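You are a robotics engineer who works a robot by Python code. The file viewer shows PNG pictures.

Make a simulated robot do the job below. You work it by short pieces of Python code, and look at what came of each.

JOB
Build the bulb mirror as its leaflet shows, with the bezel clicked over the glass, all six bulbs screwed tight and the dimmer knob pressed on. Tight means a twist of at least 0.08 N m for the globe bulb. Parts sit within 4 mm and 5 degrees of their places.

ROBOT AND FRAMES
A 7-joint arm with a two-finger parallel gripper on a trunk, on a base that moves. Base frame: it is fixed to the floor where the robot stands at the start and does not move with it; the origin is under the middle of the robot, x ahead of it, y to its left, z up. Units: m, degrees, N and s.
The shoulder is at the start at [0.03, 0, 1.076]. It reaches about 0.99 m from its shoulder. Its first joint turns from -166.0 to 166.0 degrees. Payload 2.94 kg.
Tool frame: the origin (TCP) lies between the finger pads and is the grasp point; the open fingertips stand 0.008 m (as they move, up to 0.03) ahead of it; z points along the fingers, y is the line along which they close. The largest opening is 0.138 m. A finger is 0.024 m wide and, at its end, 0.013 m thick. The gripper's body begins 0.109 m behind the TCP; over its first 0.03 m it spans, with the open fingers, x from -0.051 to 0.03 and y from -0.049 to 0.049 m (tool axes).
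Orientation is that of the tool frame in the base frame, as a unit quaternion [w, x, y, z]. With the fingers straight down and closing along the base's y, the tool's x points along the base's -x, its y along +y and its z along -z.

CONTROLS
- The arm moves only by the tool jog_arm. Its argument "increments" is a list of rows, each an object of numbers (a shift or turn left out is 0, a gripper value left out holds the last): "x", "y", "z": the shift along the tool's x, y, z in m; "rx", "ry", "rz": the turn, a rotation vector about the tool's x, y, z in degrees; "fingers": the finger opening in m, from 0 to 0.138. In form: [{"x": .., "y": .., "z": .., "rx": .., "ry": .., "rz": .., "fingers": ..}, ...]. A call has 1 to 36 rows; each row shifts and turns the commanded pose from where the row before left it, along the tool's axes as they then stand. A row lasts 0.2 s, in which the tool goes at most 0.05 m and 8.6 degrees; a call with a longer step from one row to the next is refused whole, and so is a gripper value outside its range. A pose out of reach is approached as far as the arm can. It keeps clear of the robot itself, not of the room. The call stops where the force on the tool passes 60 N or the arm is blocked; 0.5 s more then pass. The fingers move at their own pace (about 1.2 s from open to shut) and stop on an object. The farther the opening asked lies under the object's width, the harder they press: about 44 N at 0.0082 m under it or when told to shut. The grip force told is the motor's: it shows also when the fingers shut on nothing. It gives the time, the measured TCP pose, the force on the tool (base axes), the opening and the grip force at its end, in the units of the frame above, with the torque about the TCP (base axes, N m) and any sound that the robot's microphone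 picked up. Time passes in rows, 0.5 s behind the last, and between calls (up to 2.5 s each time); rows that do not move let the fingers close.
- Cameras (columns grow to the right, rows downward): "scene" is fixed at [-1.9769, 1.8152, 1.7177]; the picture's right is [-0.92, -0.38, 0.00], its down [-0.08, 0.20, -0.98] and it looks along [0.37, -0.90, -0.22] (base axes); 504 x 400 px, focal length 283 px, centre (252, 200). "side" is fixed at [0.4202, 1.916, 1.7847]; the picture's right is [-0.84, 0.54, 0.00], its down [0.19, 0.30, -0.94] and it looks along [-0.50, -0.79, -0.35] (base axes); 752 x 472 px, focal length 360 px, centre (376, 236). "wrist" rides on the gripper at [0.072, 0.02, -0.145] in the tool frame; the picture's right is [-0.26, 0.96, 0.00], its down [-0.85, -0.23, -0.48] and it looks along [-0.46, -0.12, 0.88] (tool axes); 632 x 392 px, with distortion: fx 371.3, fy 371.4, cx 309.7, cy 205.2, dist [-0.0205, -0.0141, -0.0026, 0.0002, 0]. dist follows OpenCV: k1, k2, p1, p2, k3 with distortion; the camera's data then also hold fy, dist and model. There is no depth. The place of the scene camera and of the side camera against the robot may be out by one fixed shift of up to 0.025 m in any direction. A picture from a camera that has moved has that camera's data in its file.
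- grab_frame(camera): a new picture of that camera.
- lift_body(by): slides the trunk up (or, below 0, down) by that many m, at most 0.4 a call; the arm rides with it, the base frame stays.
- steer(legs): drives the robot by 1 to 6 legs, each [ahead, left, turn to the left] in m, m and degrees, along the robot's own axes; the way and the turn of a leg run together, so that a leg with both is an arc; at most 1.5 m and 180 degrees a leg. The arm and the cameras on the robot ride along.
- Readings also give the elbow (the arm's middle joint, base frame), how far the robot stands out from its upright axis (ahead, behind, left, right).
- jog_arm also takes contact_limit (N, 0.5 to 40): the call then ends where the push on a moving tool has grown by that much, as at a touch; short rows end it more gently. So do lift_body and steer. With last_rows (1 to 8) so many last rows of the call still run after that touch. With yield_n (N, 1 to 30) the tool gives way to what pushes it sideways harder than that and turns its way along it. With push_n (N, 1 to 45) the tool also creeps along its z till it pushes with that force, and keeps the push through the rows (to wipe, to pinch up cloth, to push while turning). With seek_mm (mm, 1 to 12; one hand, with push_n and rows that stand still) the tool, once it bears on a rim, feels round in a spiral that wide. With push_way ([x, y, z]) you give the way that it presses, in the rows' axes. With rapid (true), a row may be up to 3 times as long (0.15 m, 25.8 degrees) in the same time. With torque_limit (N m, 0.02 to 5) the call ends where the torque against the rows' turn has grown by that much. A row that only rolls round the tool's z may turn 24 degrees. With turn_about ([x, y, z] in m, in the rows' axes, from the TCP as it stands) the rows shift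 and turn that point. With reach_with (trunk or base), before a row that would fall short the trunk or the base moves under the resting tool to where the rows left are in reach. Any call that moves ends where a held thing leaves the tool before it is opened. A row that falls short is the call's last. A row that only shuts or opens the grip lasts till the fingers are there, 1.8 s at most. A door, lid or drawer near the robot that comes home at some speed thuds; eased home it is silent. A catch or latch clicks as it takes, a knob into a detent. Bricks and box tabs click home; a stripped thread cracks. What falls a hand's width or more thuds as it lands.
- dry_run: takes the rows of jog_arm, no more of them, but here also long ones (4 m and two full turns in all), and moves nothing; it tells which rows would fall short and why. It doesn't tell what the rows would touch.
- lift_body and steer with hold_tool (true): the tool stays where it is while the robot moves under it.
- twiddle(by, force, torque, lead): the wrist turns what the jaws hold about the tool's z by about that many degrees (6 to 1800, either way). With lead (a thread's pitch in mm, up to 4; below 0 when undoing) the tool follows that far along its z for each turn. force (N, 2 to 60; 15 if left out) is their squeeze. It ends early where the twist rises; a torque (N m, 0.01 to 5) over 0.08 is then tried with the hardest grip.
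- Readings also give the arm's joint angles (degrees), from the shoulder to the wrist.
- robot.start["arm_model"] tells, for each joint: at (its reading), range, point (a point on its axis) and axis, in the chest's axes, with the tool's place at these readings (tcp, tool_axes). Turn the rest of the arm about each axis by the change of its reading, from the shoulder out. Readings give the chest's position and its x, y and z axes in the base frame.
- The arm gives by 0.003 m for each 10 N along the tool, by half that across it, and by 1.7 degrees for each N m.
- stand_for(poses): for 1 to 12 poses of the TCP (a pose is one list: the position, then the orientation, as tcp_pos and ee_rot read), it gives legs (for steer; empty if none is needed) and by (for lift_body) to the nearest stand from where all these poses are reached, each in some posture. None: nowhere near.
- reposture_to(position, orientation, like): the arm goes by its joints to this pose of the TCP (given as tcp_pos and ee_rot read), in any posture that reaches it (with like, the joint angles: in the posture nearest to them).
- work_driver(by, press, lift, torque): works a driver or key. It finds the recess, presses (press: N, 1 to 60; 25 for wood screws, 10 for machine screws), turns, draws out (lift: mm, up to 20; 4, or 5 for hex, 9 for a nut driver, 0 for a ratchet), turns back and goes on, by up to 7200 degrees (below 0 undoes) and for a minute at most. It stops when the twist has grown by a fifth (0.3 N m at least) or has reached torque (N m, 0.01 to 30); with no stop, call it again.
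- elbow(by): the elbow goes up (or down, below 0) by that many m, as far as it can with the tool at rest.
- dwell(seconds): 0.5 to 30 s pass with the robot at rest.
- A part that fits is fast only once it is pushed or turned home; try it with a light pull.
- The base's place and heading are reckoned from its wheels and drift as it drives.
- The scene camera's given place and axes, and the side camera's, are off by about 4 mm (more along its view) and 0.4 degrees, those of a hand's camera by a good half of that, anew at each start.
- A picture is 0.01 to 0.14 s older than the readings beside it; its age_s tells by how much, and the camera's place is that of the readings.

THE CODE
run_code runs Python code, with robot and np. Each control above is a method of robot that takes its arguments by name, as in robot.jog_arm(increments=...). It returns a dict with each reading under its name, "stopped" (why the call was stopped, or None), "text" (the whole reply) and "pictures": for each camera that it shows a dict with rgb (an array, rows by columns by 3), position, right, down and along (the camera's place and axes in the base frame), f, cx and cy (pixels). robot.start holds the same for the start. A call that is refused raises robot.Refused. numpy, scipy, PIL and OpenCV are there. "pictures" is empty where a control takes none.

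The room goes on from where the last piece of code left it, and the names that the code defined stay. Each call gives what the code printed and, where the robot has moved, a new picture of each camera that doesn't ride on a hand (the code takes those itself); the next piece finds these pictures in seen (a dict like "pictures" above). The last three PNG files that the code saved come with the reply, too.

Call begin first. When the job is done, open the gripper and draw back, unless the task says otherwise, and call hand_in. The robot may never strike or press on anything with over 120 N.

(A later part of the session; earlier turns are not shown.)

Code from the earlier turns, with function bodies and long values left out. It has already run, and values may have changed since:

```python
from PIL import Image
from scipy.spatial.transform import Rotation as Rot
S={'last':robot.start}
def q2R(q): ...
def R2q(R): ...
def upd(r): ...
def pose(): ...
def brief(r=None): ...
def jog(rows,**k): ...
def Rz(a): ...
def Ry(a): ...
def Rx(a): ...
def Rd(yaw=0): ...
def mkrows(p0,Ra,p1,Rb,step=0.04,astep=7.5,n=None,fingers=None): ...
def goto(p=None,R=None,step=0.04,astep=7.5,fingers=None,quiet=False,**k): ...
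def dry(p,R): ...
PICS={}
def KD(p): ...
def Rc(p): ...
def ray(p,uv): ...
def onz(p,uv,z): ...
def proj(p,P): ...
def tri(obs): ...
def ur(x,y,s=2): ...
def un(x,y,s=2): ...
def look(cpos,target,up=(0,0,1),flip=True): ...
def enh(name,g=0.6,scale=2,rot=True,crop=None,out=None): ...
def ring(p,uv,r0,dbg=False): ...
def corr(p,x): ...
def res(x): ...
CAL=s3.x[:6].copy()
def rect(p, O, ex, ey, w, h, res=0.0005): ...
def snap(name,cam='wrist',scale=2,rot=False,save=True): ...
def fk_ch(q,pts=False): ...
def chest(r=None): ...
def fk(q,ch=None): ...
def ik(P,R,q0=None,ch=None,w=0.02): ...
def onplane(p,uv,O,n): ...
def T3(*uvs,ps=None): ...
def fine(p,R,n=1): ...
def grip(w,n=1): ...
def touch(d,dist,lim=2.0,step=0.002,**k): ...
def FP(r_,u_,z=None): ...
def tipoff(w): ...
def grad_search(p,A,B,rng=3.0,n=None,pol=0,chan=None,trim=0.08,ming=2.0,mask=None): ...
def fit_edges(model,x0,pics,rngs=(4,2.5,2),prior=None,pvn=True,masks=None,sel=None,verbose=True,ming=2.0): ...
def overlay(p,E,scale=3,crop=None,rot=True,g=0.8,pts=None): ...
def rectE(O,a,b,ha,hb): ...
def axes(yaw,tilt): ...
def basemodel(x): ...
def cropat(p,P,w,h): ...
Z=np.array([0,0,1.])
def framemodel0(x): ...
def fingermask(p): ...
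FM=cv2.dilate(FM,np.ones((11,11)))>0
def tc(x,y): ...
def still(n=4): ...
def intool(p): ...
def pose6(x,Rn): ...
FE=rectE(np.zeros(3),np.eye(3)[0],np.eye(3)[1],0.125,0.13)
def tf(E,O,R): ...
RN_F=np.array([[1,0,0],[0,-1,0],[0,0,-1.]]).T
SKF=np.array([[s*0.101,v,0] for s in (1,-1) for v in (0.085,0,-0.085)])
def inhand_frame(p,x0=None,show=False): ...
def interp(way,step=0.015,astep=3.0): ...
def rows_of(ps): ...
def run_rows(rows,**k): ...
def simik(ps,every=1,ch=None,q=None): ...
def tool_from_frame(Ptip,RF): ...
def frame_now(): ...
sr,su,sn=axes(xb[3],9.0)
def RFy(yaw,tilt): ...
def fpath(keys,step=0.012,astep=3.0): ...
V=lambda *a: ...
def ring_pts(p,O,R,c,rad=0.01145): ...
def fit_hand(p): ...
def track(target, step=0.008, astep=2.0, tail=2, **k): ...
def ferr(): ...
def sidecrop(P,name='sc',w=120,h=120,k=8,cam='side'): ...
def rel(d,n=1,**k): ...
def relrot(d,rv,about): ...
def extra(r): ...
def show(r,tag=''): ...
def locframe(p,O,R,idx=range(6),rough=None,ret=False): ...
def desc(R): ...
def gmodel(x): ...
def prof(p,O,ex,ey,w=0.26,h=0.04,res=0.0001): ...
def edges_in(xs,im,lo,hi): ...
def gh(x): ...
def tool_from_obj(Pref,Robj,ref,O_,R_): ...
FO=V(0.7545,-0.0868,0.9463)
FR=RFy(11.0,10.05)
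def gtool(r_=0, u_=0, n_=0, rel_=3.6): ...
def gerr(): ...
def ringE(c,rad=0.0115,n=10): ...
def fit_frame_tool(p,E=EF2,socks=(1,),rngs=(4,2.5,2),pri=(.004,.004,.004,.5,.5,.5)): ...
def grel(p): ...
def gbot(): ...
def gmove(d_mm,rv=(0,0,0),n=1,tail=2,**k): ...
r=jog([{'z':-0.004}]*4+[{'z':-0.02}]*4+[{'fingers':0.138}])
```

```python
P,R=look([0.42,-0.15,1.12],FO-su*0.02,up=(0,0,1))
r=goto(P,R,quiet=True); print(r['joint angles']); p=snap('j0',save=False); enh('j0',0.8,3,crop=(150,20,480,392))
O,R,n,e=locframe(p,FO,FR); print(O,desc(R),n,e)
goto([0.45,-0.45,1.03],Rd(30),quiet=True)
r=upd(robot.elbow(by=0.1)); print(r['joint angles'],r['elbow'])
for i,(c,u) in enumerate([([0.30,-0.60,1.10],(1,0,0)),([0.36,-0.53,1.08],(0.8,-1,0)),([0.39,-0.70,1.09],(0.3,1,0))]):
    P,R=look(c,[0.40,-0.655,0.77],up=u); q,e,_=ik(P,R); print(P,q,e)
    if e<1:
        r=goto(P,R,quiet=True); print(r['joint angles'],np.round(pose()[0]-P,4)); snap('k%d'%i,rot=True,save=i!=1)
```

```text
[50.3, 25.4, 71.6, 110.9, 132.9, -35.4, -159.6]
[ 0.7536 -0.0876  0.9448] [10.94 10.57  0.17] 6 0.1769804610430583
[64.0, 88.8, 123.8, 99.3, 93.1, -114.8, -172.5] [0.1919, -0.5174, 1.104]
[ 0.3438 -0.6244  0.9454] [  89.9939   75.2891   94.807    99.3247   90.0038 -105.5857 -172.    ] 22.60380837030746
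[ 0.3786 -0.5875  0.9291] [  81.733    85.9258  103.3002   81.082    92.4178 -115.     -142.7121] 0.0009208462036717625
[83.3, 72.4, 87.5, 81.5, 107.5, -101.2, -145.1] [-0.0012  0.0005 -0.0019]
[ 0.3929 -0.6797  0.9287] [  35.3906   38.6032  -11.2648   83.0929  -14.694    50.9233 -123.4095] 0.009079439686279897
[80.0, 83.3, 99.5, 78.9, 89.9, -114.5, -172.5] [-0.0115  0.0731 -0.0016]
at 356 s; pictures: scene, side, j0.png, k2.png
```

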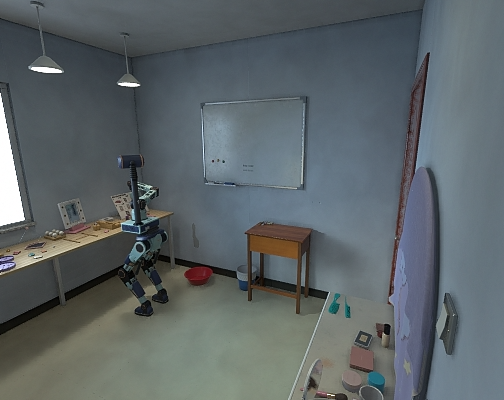

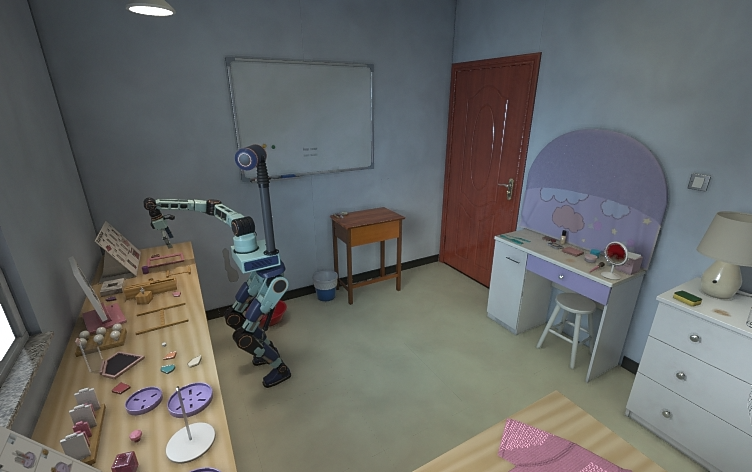

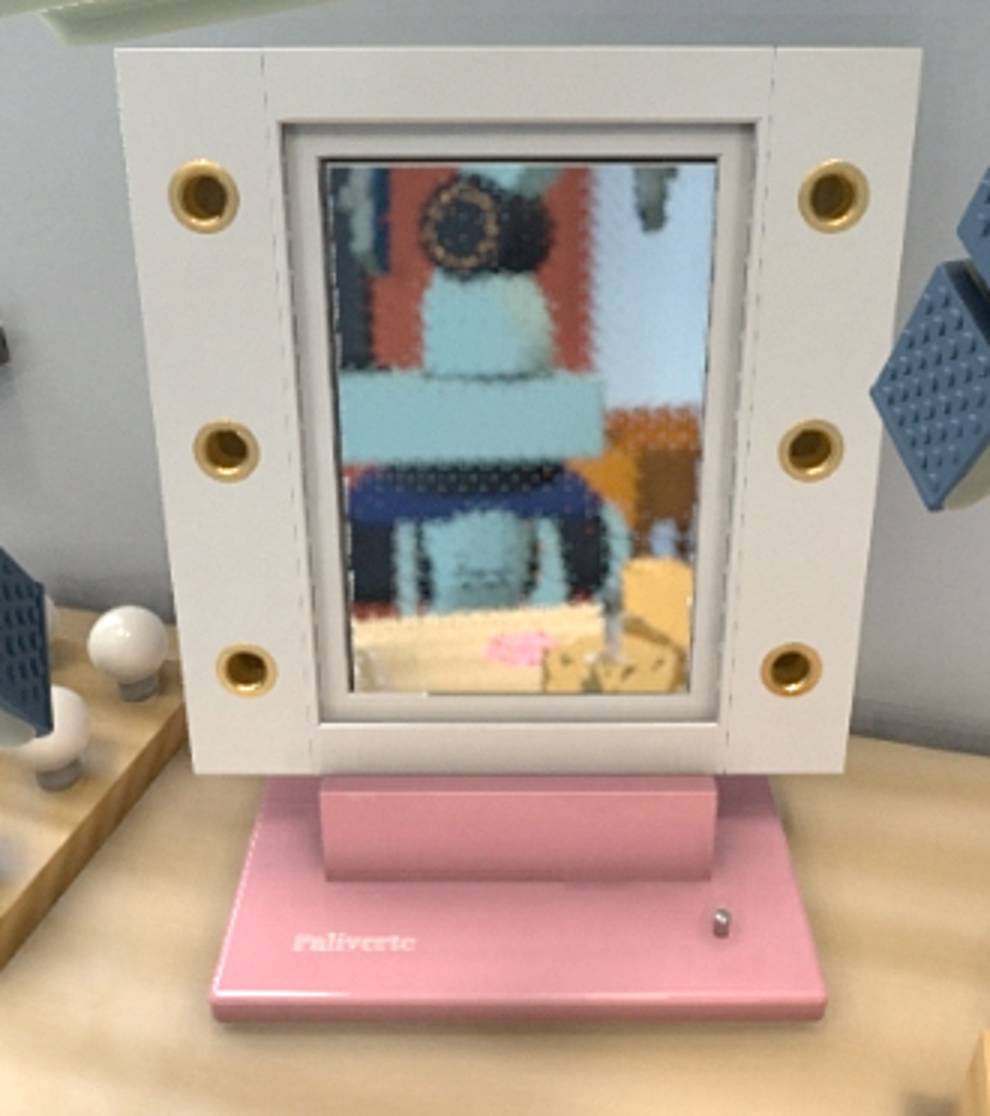

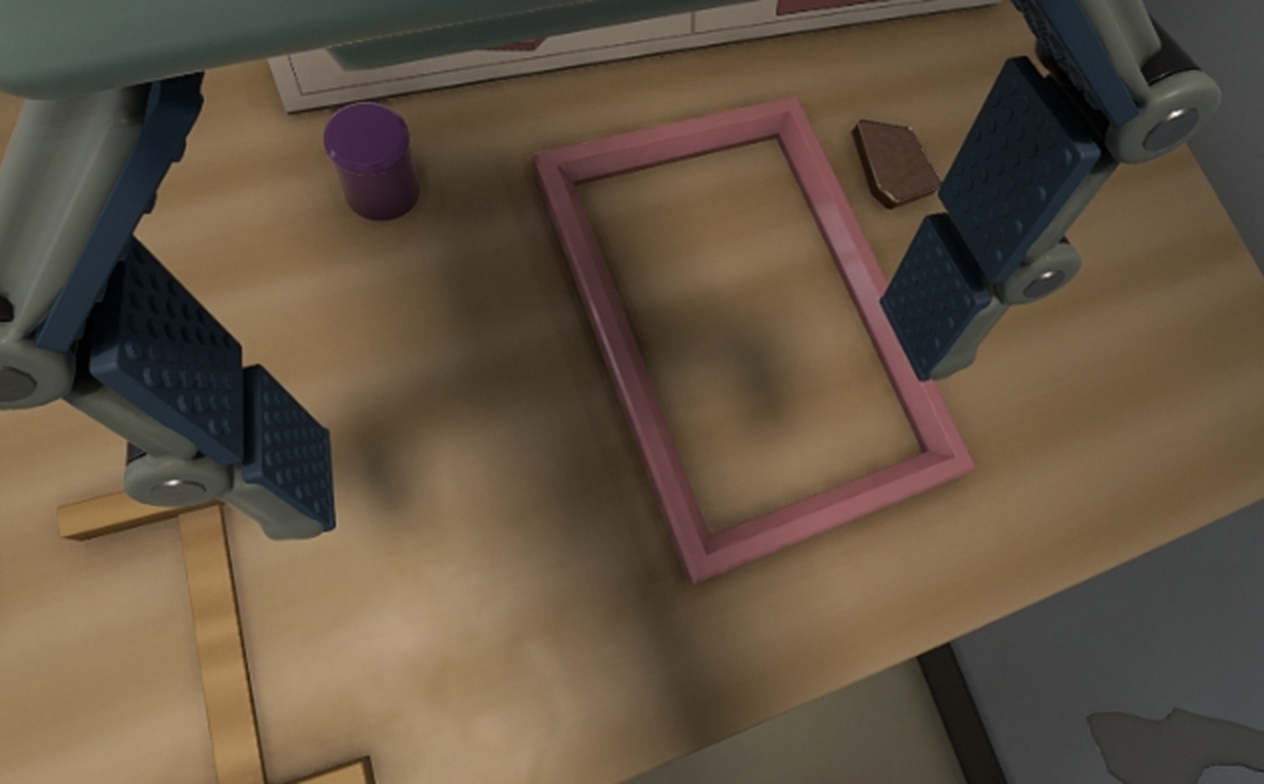

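```python
p,R=pose(); goto([0.36,-0.42,1.10],R)
Pn=V(0.36,-0.40,1.10); Rn=Rd(20)
q,e,_=ik(Pn,Rn,[25,5,0,105,0,70,-45]); print(q,e)
r=upd(robot.reposture_to(position=list(Pn),orientation=R2q(Rn),like=[float(a) for a in q])); brief(r)
```

```text
t 358.1 pos [0.3608, -0.4216, 1.0996] q [-0.116, 0.074, 0.989, -0.052] F [0.3, -0.9, 0.1] T [0.05, 0.03, 0.0] w 0.1357 gf 0.0 stop None
    joint angles: [80.4, 50.5, 98.3, 91.7, 129.2, -109.9, -154.8]
    joints allow a turn about the tool's z of: [360.0, -20.0]
    stops so far: 1
[ 27.0841   3.7242  -1.7564 102.0745   0.1043  74.1883 -48.3279] 0.0005662189556860953
t 364.8 pos [0.3587, -0.3996, 1.1008] q [0.001, -0.174, 0.985, 0.002] F [0.4, 0.1, -0.4] T [0.0, -0.01, -0.04] w 0.1357 gf 0.1 stop None
    joint angles: [36.2, 3.8, 7.6, 101.8, -0.3, 74.5, -48.2]
    stops so far: 1
at 365 s; pictures: scene, side
```

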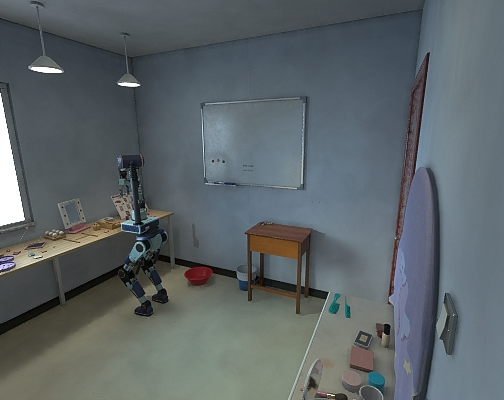

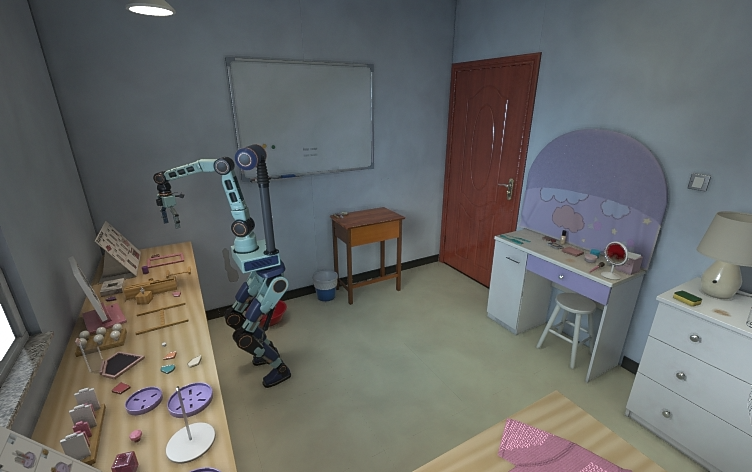

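```python
grip(0.138)
for i,(c,u) in enumerate([([0.39,-0.72,1.09],(0.3,1,0)),([0.28,-0.63,1.08],(1,0,0)),([0.40,-0.52,1.07],(0.1,-1,0))]):
    P,R=look(c,[0.40,-0.655,0.77],up=u); q,e,_=ik(P,R)
    if e<1:
        r=goto(P,R,quiet=True); print(r['joint angles'],np.round(pose()[0]-P,4)); snap('k%d'%i,save=False)
k0,k1,k2=[PICS['k%d'%i] for i in range(3)]
def bmodel(x):
    O=V(x[0],x[1],x[2]); r=Rz(x[3])@V(0,-1,0); u=Rz(x[3])@V(1,0,0)
    return rectE(O,r,u,x[4],x[5])
x0=[0.394,-0.660,0.772,0.7,0.074,0.107]
Image.fromarray(np.vstack([overlay(p,bmodel(x0),2)[50:700] for p in (k0,k1,k2)])).save('m.png')
```

```text
[49.2, 41.4, 7.1, 76.4, -24.4, 58.6, -120.3] [ 0.0021 -0.0027  0.0022]
[44.9, 34.7, -5.5, 87.8, -6.4, 58.7, -60.3] [-0.0009  0.0013 -0.0017]
[31.8, 40.0, -19.0, 81.3, 13.5, 66.3, 16.1] [ 0.0005 -0.0015 -0.001 ]
at 373 s; pictures: scene, side, m.png
```

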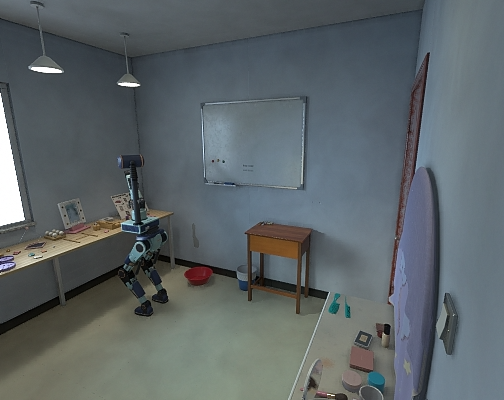

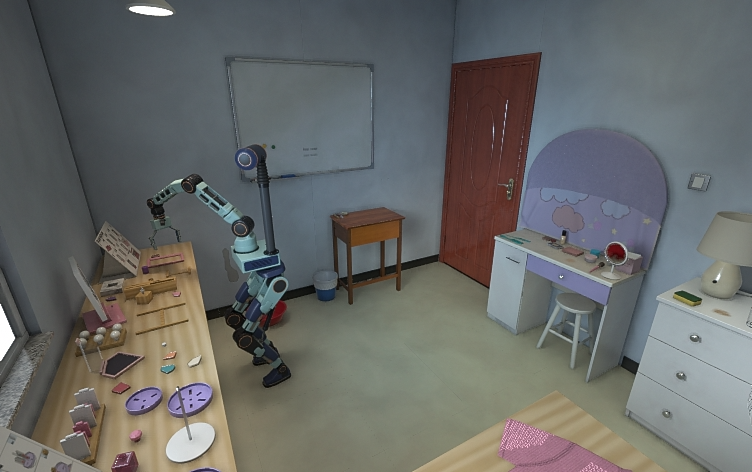

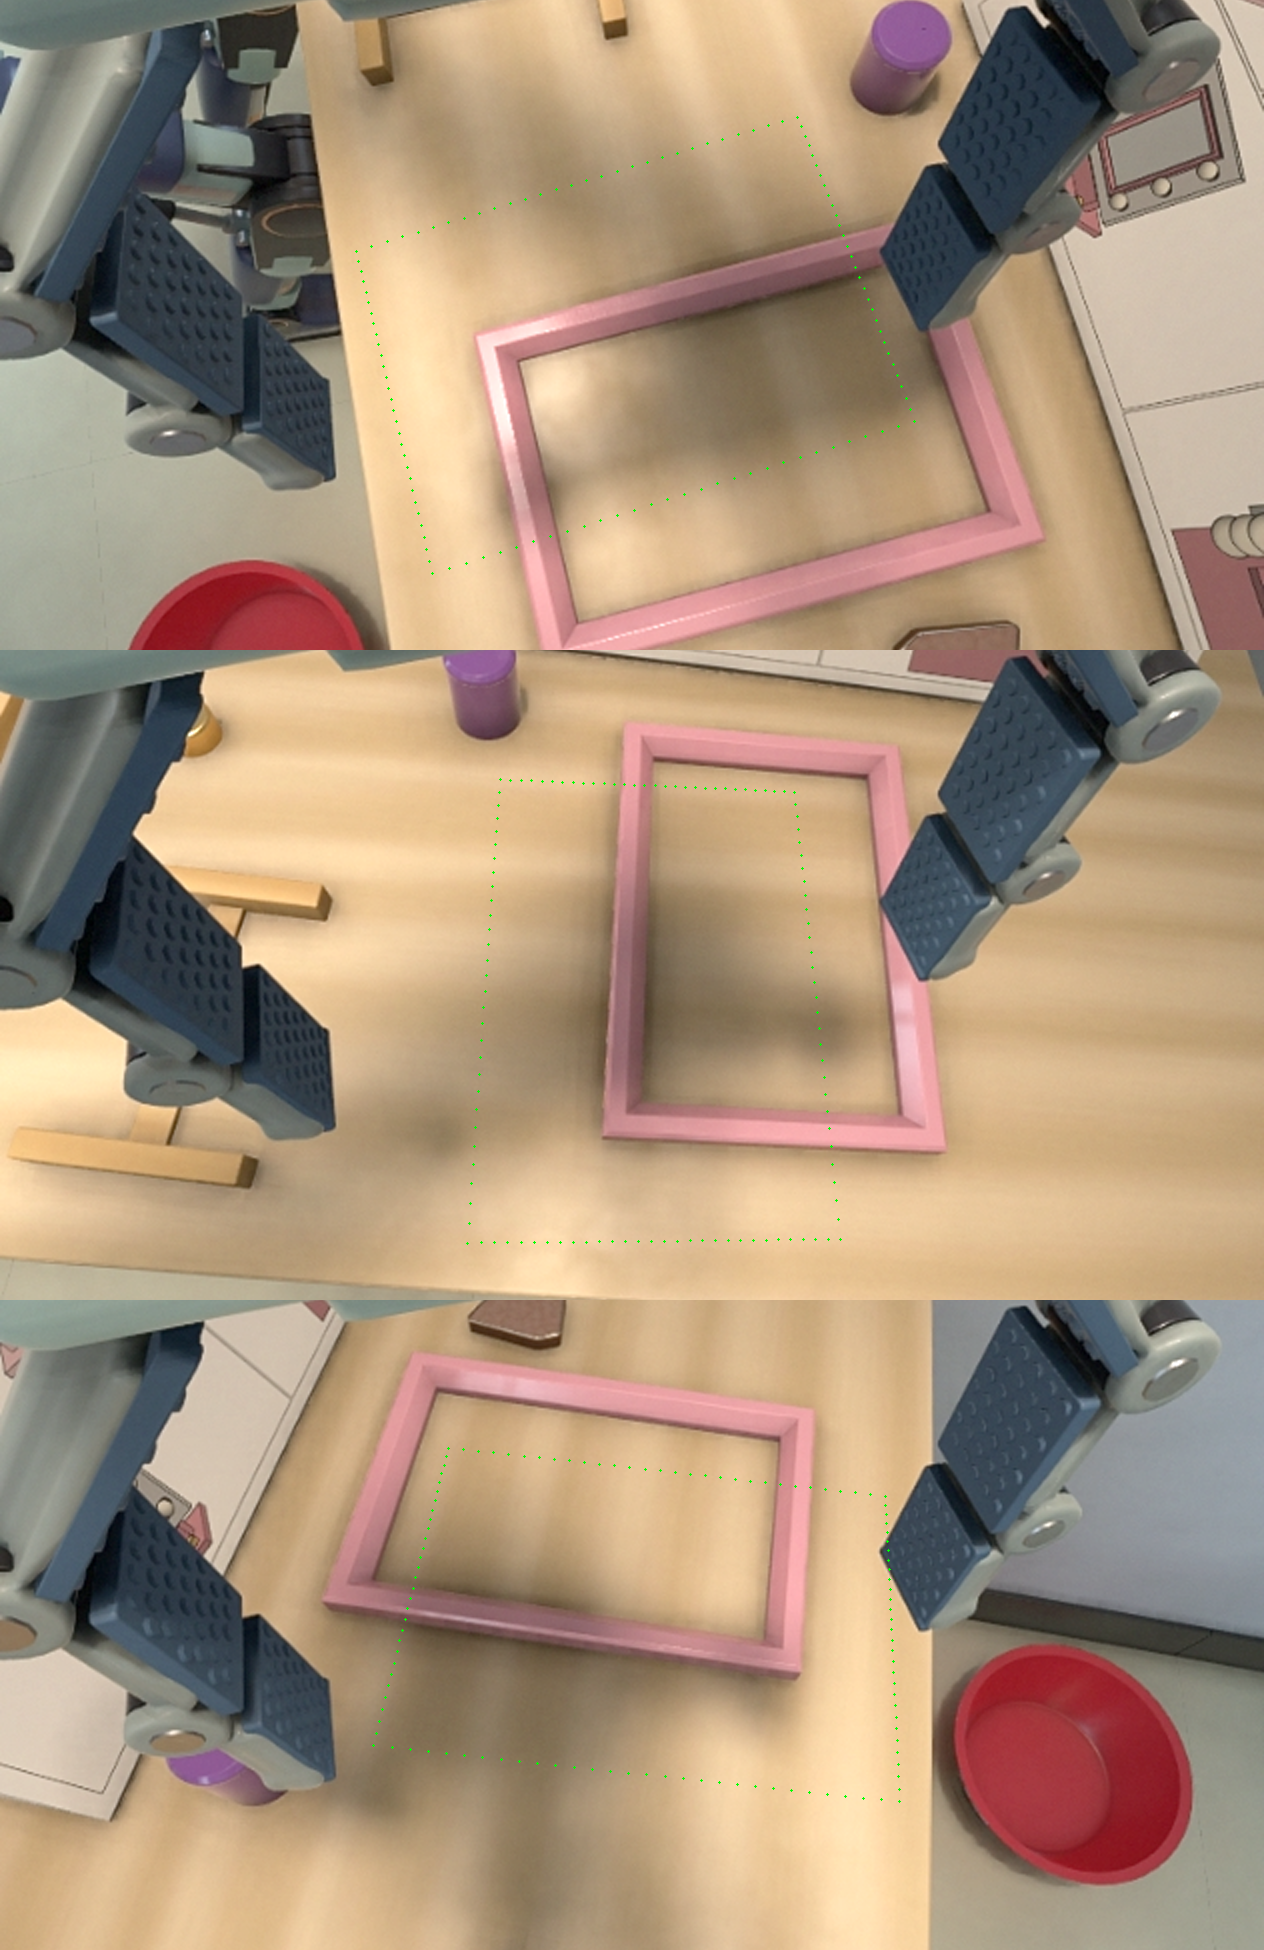

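```python
for k,uvs in dict(b3=[(646,193),(655,652)],b4=[(969,470),(391,483)],b5=[(1140,362),(598,361),(556,584)]).items():
    print(k,[np.round(onz(corr(PICS[k],CAL),ur(*u),0.774),3) for u in uvs])
print('g5',[np.round(onz(PICS['g5'],ur(*u),0.774),3) for u in [(981,482),(1099,715)]])
print('h0',np.round(onz(PICS['h0'],ur(1010,487),0.772),3))
cs=[onz(k1,ur(x,y-650+50),0.772) for x,y in [(624,723),(899,745),(945,1149),(603,1135)]]; print(cs)
bc=np.mean(cs,0); d=cs[0]+cs[1]-cs[2]-cs[3]; by=np.degrees(np.arctan2(d[1],d[0])); print(bc,by)
print('purple cap then/now',tri([(corr(PICS['b2'],CAL),ur(860,60)),(corr(PICS['b3'],CAL),ur(624,76))])[0],onz(k0,ur(911,85),0.803))
print('brown tile then/now',onz(corr(PICS['b3'],CAL),ur(1170,218),0.769),onz(k2,ur(517,70),0.769))
```

```text
b3 [array([ 0.496, -0.58 ,  0.774]), array([ 0.286, -0.584,  0.774])]
b4 [array([ 0.491, -0.592,  0.774]), array([ 0.292, -0.597,  0.774])]
b5 [array([ 0.528, -0.648,  0.774]), array([ 0.325, -0.645,  0.774]), array([ 0.321, -0.786,  0.774])]
g5 [array([ 0.538, -0.632,  0.774]), array([ 0.331, -0.63 ,  0.774])]
h0 [ 0.328 -0.635  0.772]
[array([ 0.5389, -0.6456,  0.772 ]), array([ 0.5356, -0.7927,  0.772 ]), array([ 0.3239, -0.7851,  0.772 ]), array([ 0.328, -0.639,  0.772])]
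[ 0.4316 -0.7156  0.772 ] -1.9318460353389473
purple cap then/now [ 0.5511 -0.5694  0.8011] [ 0.5494 -0.5761  0.803 ]
brown tile then/now [ 0.4885 -0.8291  0.769 ] [ 0.4848 -0.8231  0.769 ]
at 373 s; pictures: none, as the robot has not moved
```

```python
b5c=corr(PICS['b5'],CAL)
A=onz(b5c,ur(557,630),0.760); print(A)
for u in [(556,584),(562,572)]: print(onplane(b5c,ur(*u),A+[0,0.001,0],(0,1,0))-A)
B=onz(b5c,ur(638,403),0.760); print(B, onplane(b5c,ur(638,390),B,(0,1,0))-B)
def bmodel(x):
    O=V(x[0],x[1],0.76); r=Rz(x[2])@V(0,-1,0); u=Rz(x[2])@V(1,0,0)
    return O,r,u
def bez_edges(O,r,u,n,hw,hh,h1,bar,h2,cam):
    E=[]
    for a,b,ha,hb in [(r,u,hw,hh),(-r,u,hw,hh),(u,r,hh,hw),(-u,r,hh,hw)]:
        vis=((cam-(O+a*ha))@a)>0   # outer wall faces the camera
        E.append((O+a*ha-b*hb+n*(0 if vis else h1),O+a*ha+b*hb+n*(0 if vis else h1)))
        vis=((cam-(O+a*(ha-bar)))@a)<0
        E.append((O+a*(ha-bar)-b*(hb-bar)+n*(0 if vis else h2),O+a*(ha-bar)+b*(hb-bar)+n*(0 if vis else h2)))
    return E
ps=[k0,k1,k2]
def bm(x):
    O,r,u=bmodel(x); O[2]=x[8]; E=[]
    for p in ps: E+=bez_edges(O,r,u,Z,x[3],x[4],x[5],x[6],x[7],p['position'])
    return E
xz,psc=fit_edges(bm,[0.4316,-0.7156,-1.9,0.074,0.107,0.012,0.0175,0.004,0.76],ps,rngs=(4,2.5,2),prior=[.004,.004,1,.001,.001,.002,.002,.002,.002],masks=[FM]*3,sel=lambda i,k:k//8==i); print(xz)
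O,r,u=bmodel(xz)
ims=[rect(psc[0],O+Z*0.012-r*0.05+u*-0.085,r,u,0.07,0.07,0.00012),rect(psc[0],O+Z*0.012+r*0.05+u*0.085,r,u,0.07,0.07,0.00012)]
Image.fromarray(np.clip(np.hstack(ims)*1.4,0,255).astype(np.uint8)).save('m.png')
enh('b5',0.9,6,crop=(260,165,400,325))
```

```text
[ 0.3199 -0.7802  0.76  ]
[0.     0.001  0.0097]
[0.0012 0.001  0.0124]
[ 0.3399 -0.6513  0.76  ] [-0.     0.     0.005]
n 455 median px 0.16 inl 0.85
[ 0.4322 -0.7166 -1.9164  0.0733  0.1061  0.0118  0.015   0.0059  0.7585]
at 373 s; pictures: m.png, b5.png
```

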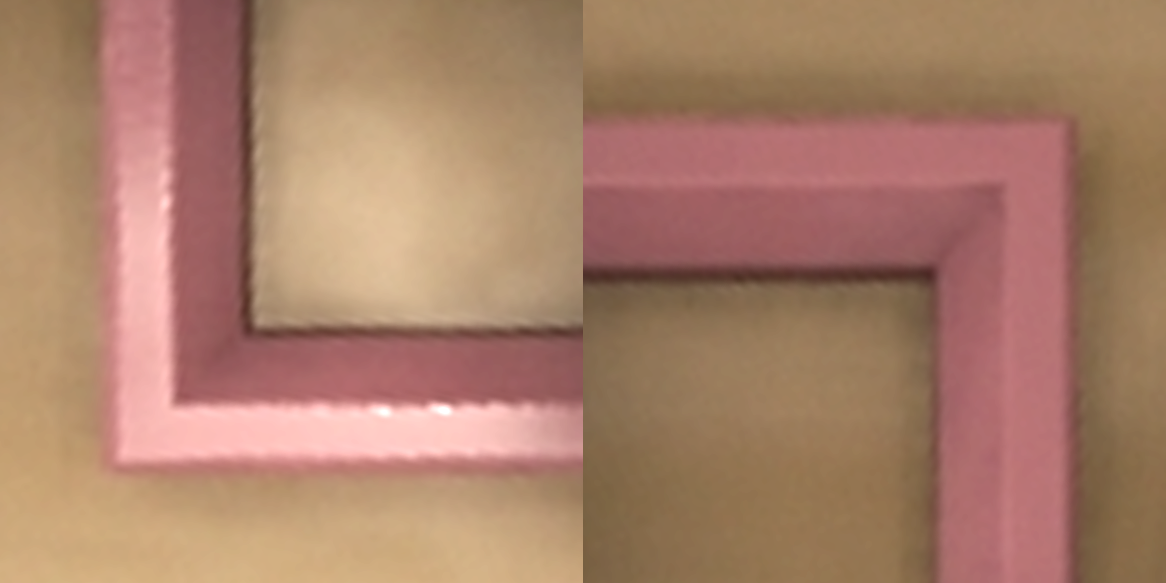

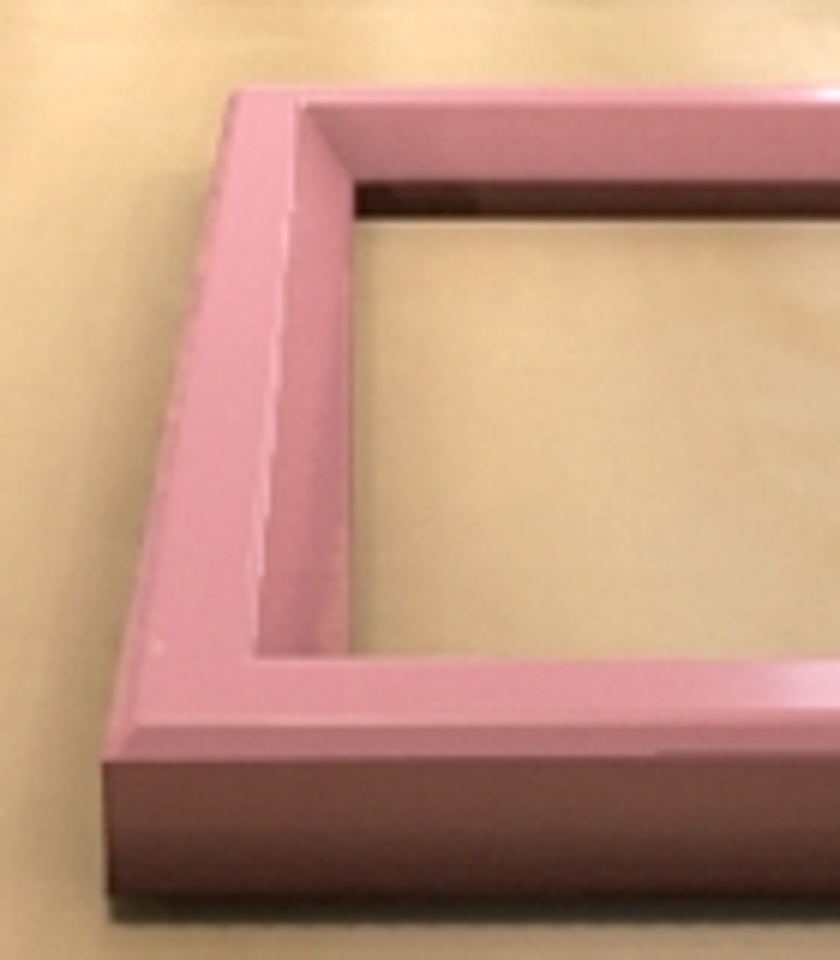

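```python
BO,br,bu=bmodel(xz); BY=xz[2]
Rb=Rd(BY-90); Pb=BO-bu*(0.1063-0.008); Pb[2]=0.80
goto(Pb+[0,0,0.09],Rb,quiet=True,fingers=0.03); grip(0.03)
goto(Pb+[0,0,0.02],Rb,quiet=True); fine(Pb+[0,0,0.012],Rb); show(S['last']); print(S['last']['joint angles'],Pb)
p=snap('k3',save=False)
Image.fromarray(overlay(p,bez_edges(BO,br,bu,Z,0.0735,0.1063,0.011,0.016,0.004,p['position']),2)).save('k3.png')
```

```text
pos [0.3317, -0.7151, 0.8117] q [0.002, 0.72, 0.694, 0.0] F [0.4, -0.2, -0.3] T [0.0, -0.02, 0.01] w 0.0298 gf 0.1
[44.6, 54.1, -21.8, 75.7, 21.8, 54.1, 21.6] [ 0.334  -0.7133  0.8   ]
at 376 s; pictures: scene, side, k3.png
```

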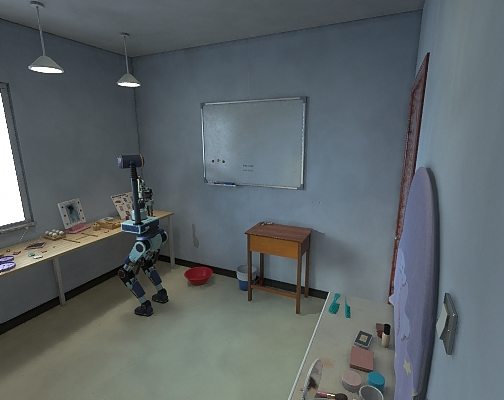

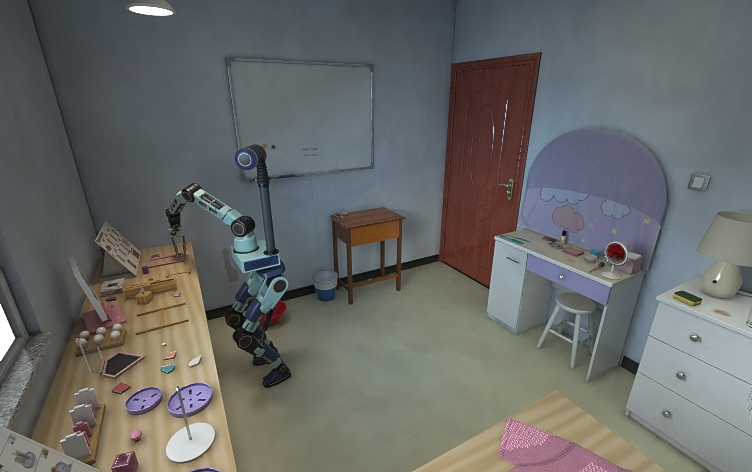

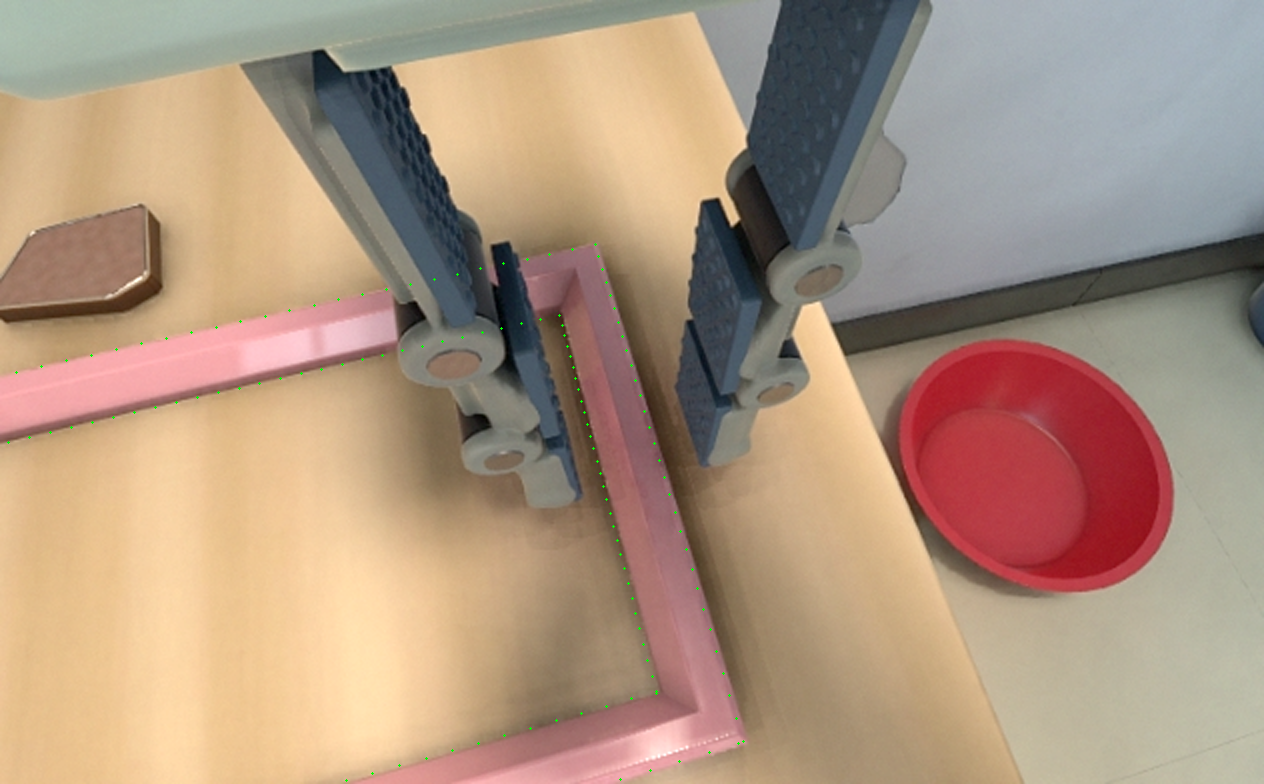

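```python
r=jog(rel([0.0012,0.0012,-0.014],4,fingers=0.025)); show(r)
r=touch([0,0,-1],0.014,1.5,0.0006); show(r)
r=jog([{'fingers':0.0195},{}]); show(r); snap('k4',save=False)
r=jog([{'fingers':0.010},{},{},{}]); show(r); snap('k5',save=False); BP_=pose()
r=jog([{'z':-0.0015}]*6+[{}]*4); show(r); snap('k6',rot=True)
```

```text
pos [0.3319, -0.7119, 0.7957] q [0.0, 0.716, 0.698, 0.0] F [-0.1, -0.1, -0.9] T [-0.04, 0.01, 0.0] w 0.0251 gf 0.1
 pos [0.3343, -0.7116, 0.789] q [0.0, 0.715, 0.699, 0.0] F [-0.7, 0.1, 0.4] T [-0.01, -0.02, -0.05] w 0.0251 gf 0.1
   >> stopped in row 15: the force on the tool changed by as much as was asked; the commanded pose now lies on the row's line, as far along as the tool got
 pos [0.3343, -0.7116, 0.789] q [0.0, 0.716, 0.698, 0.0] F [0.1, 0.07, -0.01] T [-0.01, -0.02, -0.01] w 0.0189 gf 0.0
 pos [0.3343, -0.7116, 0.789] q [0.0, 0.716, 0.698, 0.0] F [-0.01, 0.13, 0.15] T [-0.03, 0.03, -0.03] w 0.0163 gf 27.9
 pos [0.3344, -0.7138, 0.7987] q [0.0, 0.716, 0.698, -0.001] F [0.04, 0.14, -0.5] T [0.0, 0.04, 0.0] w 0.0163 gf 27.4
at 385 s; pictures: scene, side, k6.png
```

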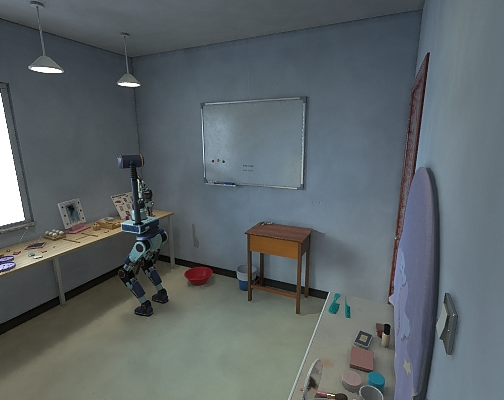

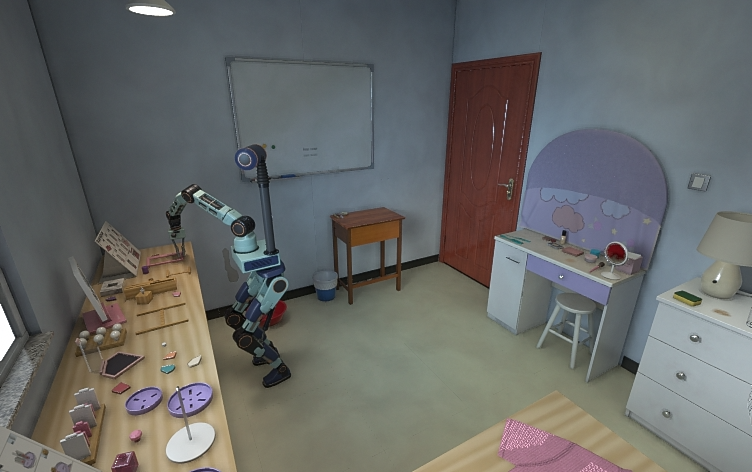

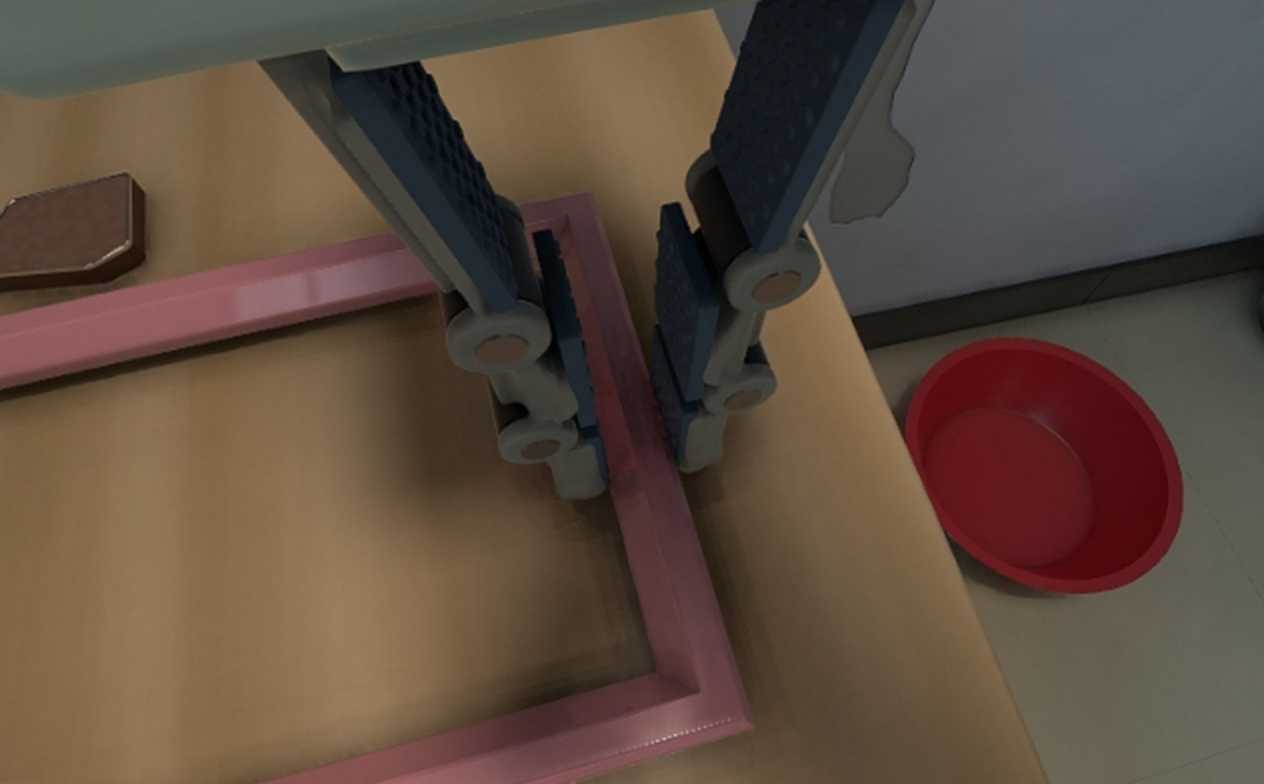

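```python
HW,HH=0.0737,0.1065
EBZ=[(V(-HW,HH,0.010),V(-0.02,HH,0.010)),(V(0.018,HH,0.010),V(HW,HH,0.010)),
     (V(-HW+0.0015,0.045,0.012),V(-HW+0.0015,-0.04,0.012)),(V(-HW+0.016,0.035,0),V(-HW+0.016,-0.04,0)),
     (V(0.018,HH-0.016,0.004),V(HW-0.016,HH-0.016,0.004)),(V(HW-0.016,HH-0.016,0.004),V(HW-0.016,0.015,0.004)),(V(-HW+0.0015,HH,0.012),V(-HW+0.0015,0.09,0.012))]
def bh(x): return tf(EBZ,*pose6(x,RN_F))
for k in ['k5','k6']:
    x,_=fit_edges(bh,[0.0,0.0983,0.030,0,0,0],[intool(PICS[k])],rngs=(5,3,2),prior=[.003,.002,.001,.3,.3,1],pvn=False); print(k,x)
xbh=x
Image.fromarray(overlay(intool(PICS['k6']),bh(x),2)).save('m.png')
ZO,ZR=pose6(x,RN_F)
p,R=BP_; print('from table fit',R.T@(BO-p),np.degrees(Rot.from_matrix(R.T@np.stack([-br,-bu,Z],1)@RN_F.T).as_rotvec()))
ZB=V(0,-HH,0)
def ztool(r_=0,u_=0,n_=0,rel_=1.4):
    return tool_from_obj(FO+FR@V(r_,-0.108+u_,-0.004+n_),FR@Rx(rel_),ZB,ZO,ZR)
p0,R0_=pose()
way=[(p0,R0_),(p0+[0,0.0,0.15],R0_),(V(0.40,-0.55,1.0),Rd(0)),(V(0.48,-0.38,1.02),Rd(90)),(V(0.58,-0.22,1.10),RFy(5,45)@ZR.T),ztool(0,0.04,0.09)]
print(ztool()[0]); simik(interp(way+[ztool()],0.03,6),5); print(robot.dry_run(increments=rows_of(interp(way+[ztool()],0.08,15)))['text'])
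```

```text
n 76 median px 0.09 inl 0.93
k5 [0.0011 0.0982 0.0318 0.0595 0.1965 0.3452]
n 125 median px 0.17 inl 0.92
k6 [-0.0028  0.0986  0.0295  0.2468  0.0523  0.2313]
from table fit [-0.0025  0.098   0.029 ] [0.     0.     0.4578]
[ 0.7424 -0.0916  1.0465]
0 [ 0.334 -0.714  0.799] [ 45.  55. -21.  76.  22.  53.  21.] 0.0 0.0 elbow [ 0.22 -0.44  1.26]
5 [ 0.334 -0.714  0.924] [ 43.  46. -24.  72.  19.  66.  24.] 0.0 0.0 elbow [ 0.2  -0.41  1.31]
10 [ 0.351 -0.673  0.962] [ 41.  39. -20.  77.  13.  67.   7.] 0.0 0.0 elbow [ 0.19 -0.38  1.34]
15 [ 0.371 -0.622  0.978] [ 39.  33. -14.  83.   8.  66. -14.] 0.0 0.0 elbow [ 0.17 -0.35  1.36]
20 [ 0.392 -0.57   0.994] [ 38.  28.  -8.  87.   4.  66. -35.] 0.0 0.0 elbow [ 0.16 -0.33  1.38]
25 [ 0.416 -0.516  1.004] [ 36.  25.  -1.  90.   1.  65. -55.] 0.0 0.0 elbow [ 0.15 -0.32  1.39]
30 [ 0.443 -0.459  1.011] [ 35.  23.   6.  91.  -3.  66. -76.] 0.0 0.0 elbow [ 0.15 -0.3   1.4 ]
35 [ 0.469 -0.403  1.017] [ 33.  23.  13.  91.  -5.  67. -96.] 0.0 0.0 elbow [ 0.15 -0.29  1.4 ]
40 [ 0.518 -0.32   1.05 ] [  32.   14.   19.  100.    0.   50. -105.] 0.0 0.0 elbow [ 0.11 -0.26  1.42]
45 [ 0.58 -0.22  1.1 ] [  30.    5.   27.  114.   13.   17. -110.] 0.0 0.0 elbow [ 0.07 -0.23  1.43]
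50 [ 0.639 -0.139  1.101] [  45.   21.   55.  123.   12.  -27. -117.] 0.0 0.0 elbow [ 0.13 -0.29  1.41]
55 [ 0.722 -0.096  1.06 ] [  30.   43.   48.  111.    5.  -45. -124.] 0.0 0.0 elbow [ 0.25 -0.32  1.32]
56 [ 0.742 -0.092  1.046] [  28.   47.   47.  107.    4.  -44. -125.] 0.0 0.0 elbow [ 0.26 -0.32  1.31]
every row is in reach
at 385 s; pictures: scene, side, m.png
```

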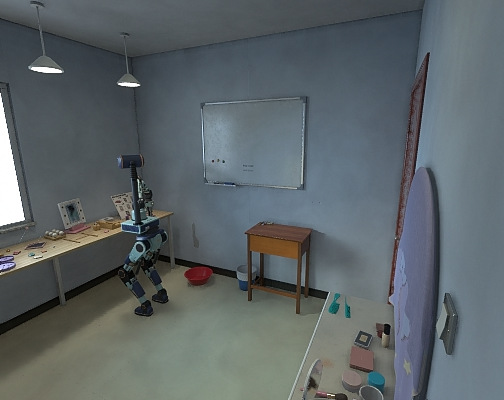

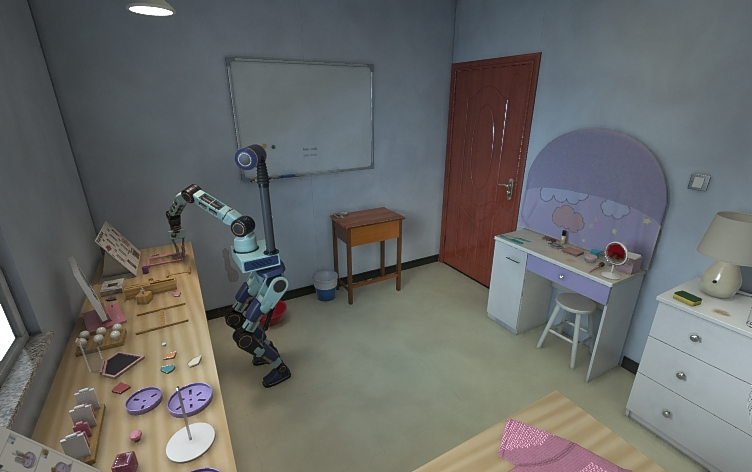

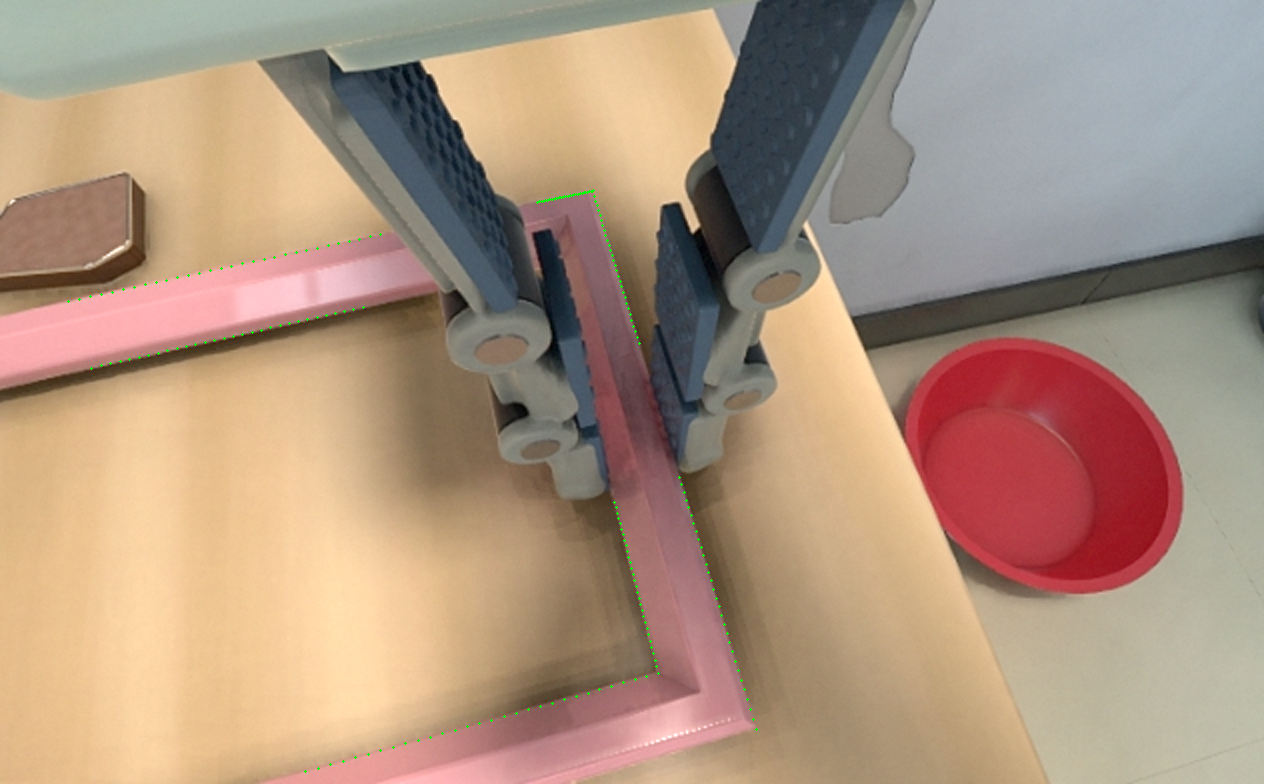

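```python
FO=V(0.7540,-0.0872,0.9460); FR=RFy(11.0,10.1)
ps=interp(way,0.02,4.5)
r=run_rows(rows_of(ps)+[{},{}]); show(r); print(r['joint angles'])
def zerr():
    p,R=pose(); b=p+R@(ZO+ZR@ZB)
    return np.round((FR.T@(b-FO)-V(0,-0.108,-0.004))*1000,1),np.round(np.degrees(Rot.from_matrix(FR.T@R@ZR).as_rotvec()),2)
print(zerr())
if not r['stopped']:
    r=track(ztool(0,0.003,0.02),0.008); show(r); print(zerr(),r['joint angles'])
    p=snap('m1',save=False)
    Image.fromarray(overlay(p,tf(FE,FO,FR),2,pts=FO+SKF@FR.T)).save('m1.png')
```

```text
pos [0.6612, -0.1065, 1.1044] q [-0.502, 0.584, -0.486, 0.414] F [0.09, 0.13, -0.47] T [-0.01, 0.0, 0.02] w 0.0163 gf 27.6
[47.6, 40.5, 67.9, 122.3, 11.9, -45.9, -134.5]
(array([-2.9, 43. , 90.6]), array([ 1.5 , -0.32, -0.53]))
 pos [0.7237, -0.0971, 1.0511] q [-0.502, 0.588, -0.481, 0.414] F [0.25, -0.19, -0.6] T [-0.03, -0.03, 0.0] w 0.0163 gf 27.3
(array([ 1.5,  1.6, 19.1]), array([1.51, 0.15, 0.03])) [37.7, 52.0, 59.7, 110.6, 6.3, -45.8, -137.4]
at 403 s; pictures: scene, side, m1.png
```

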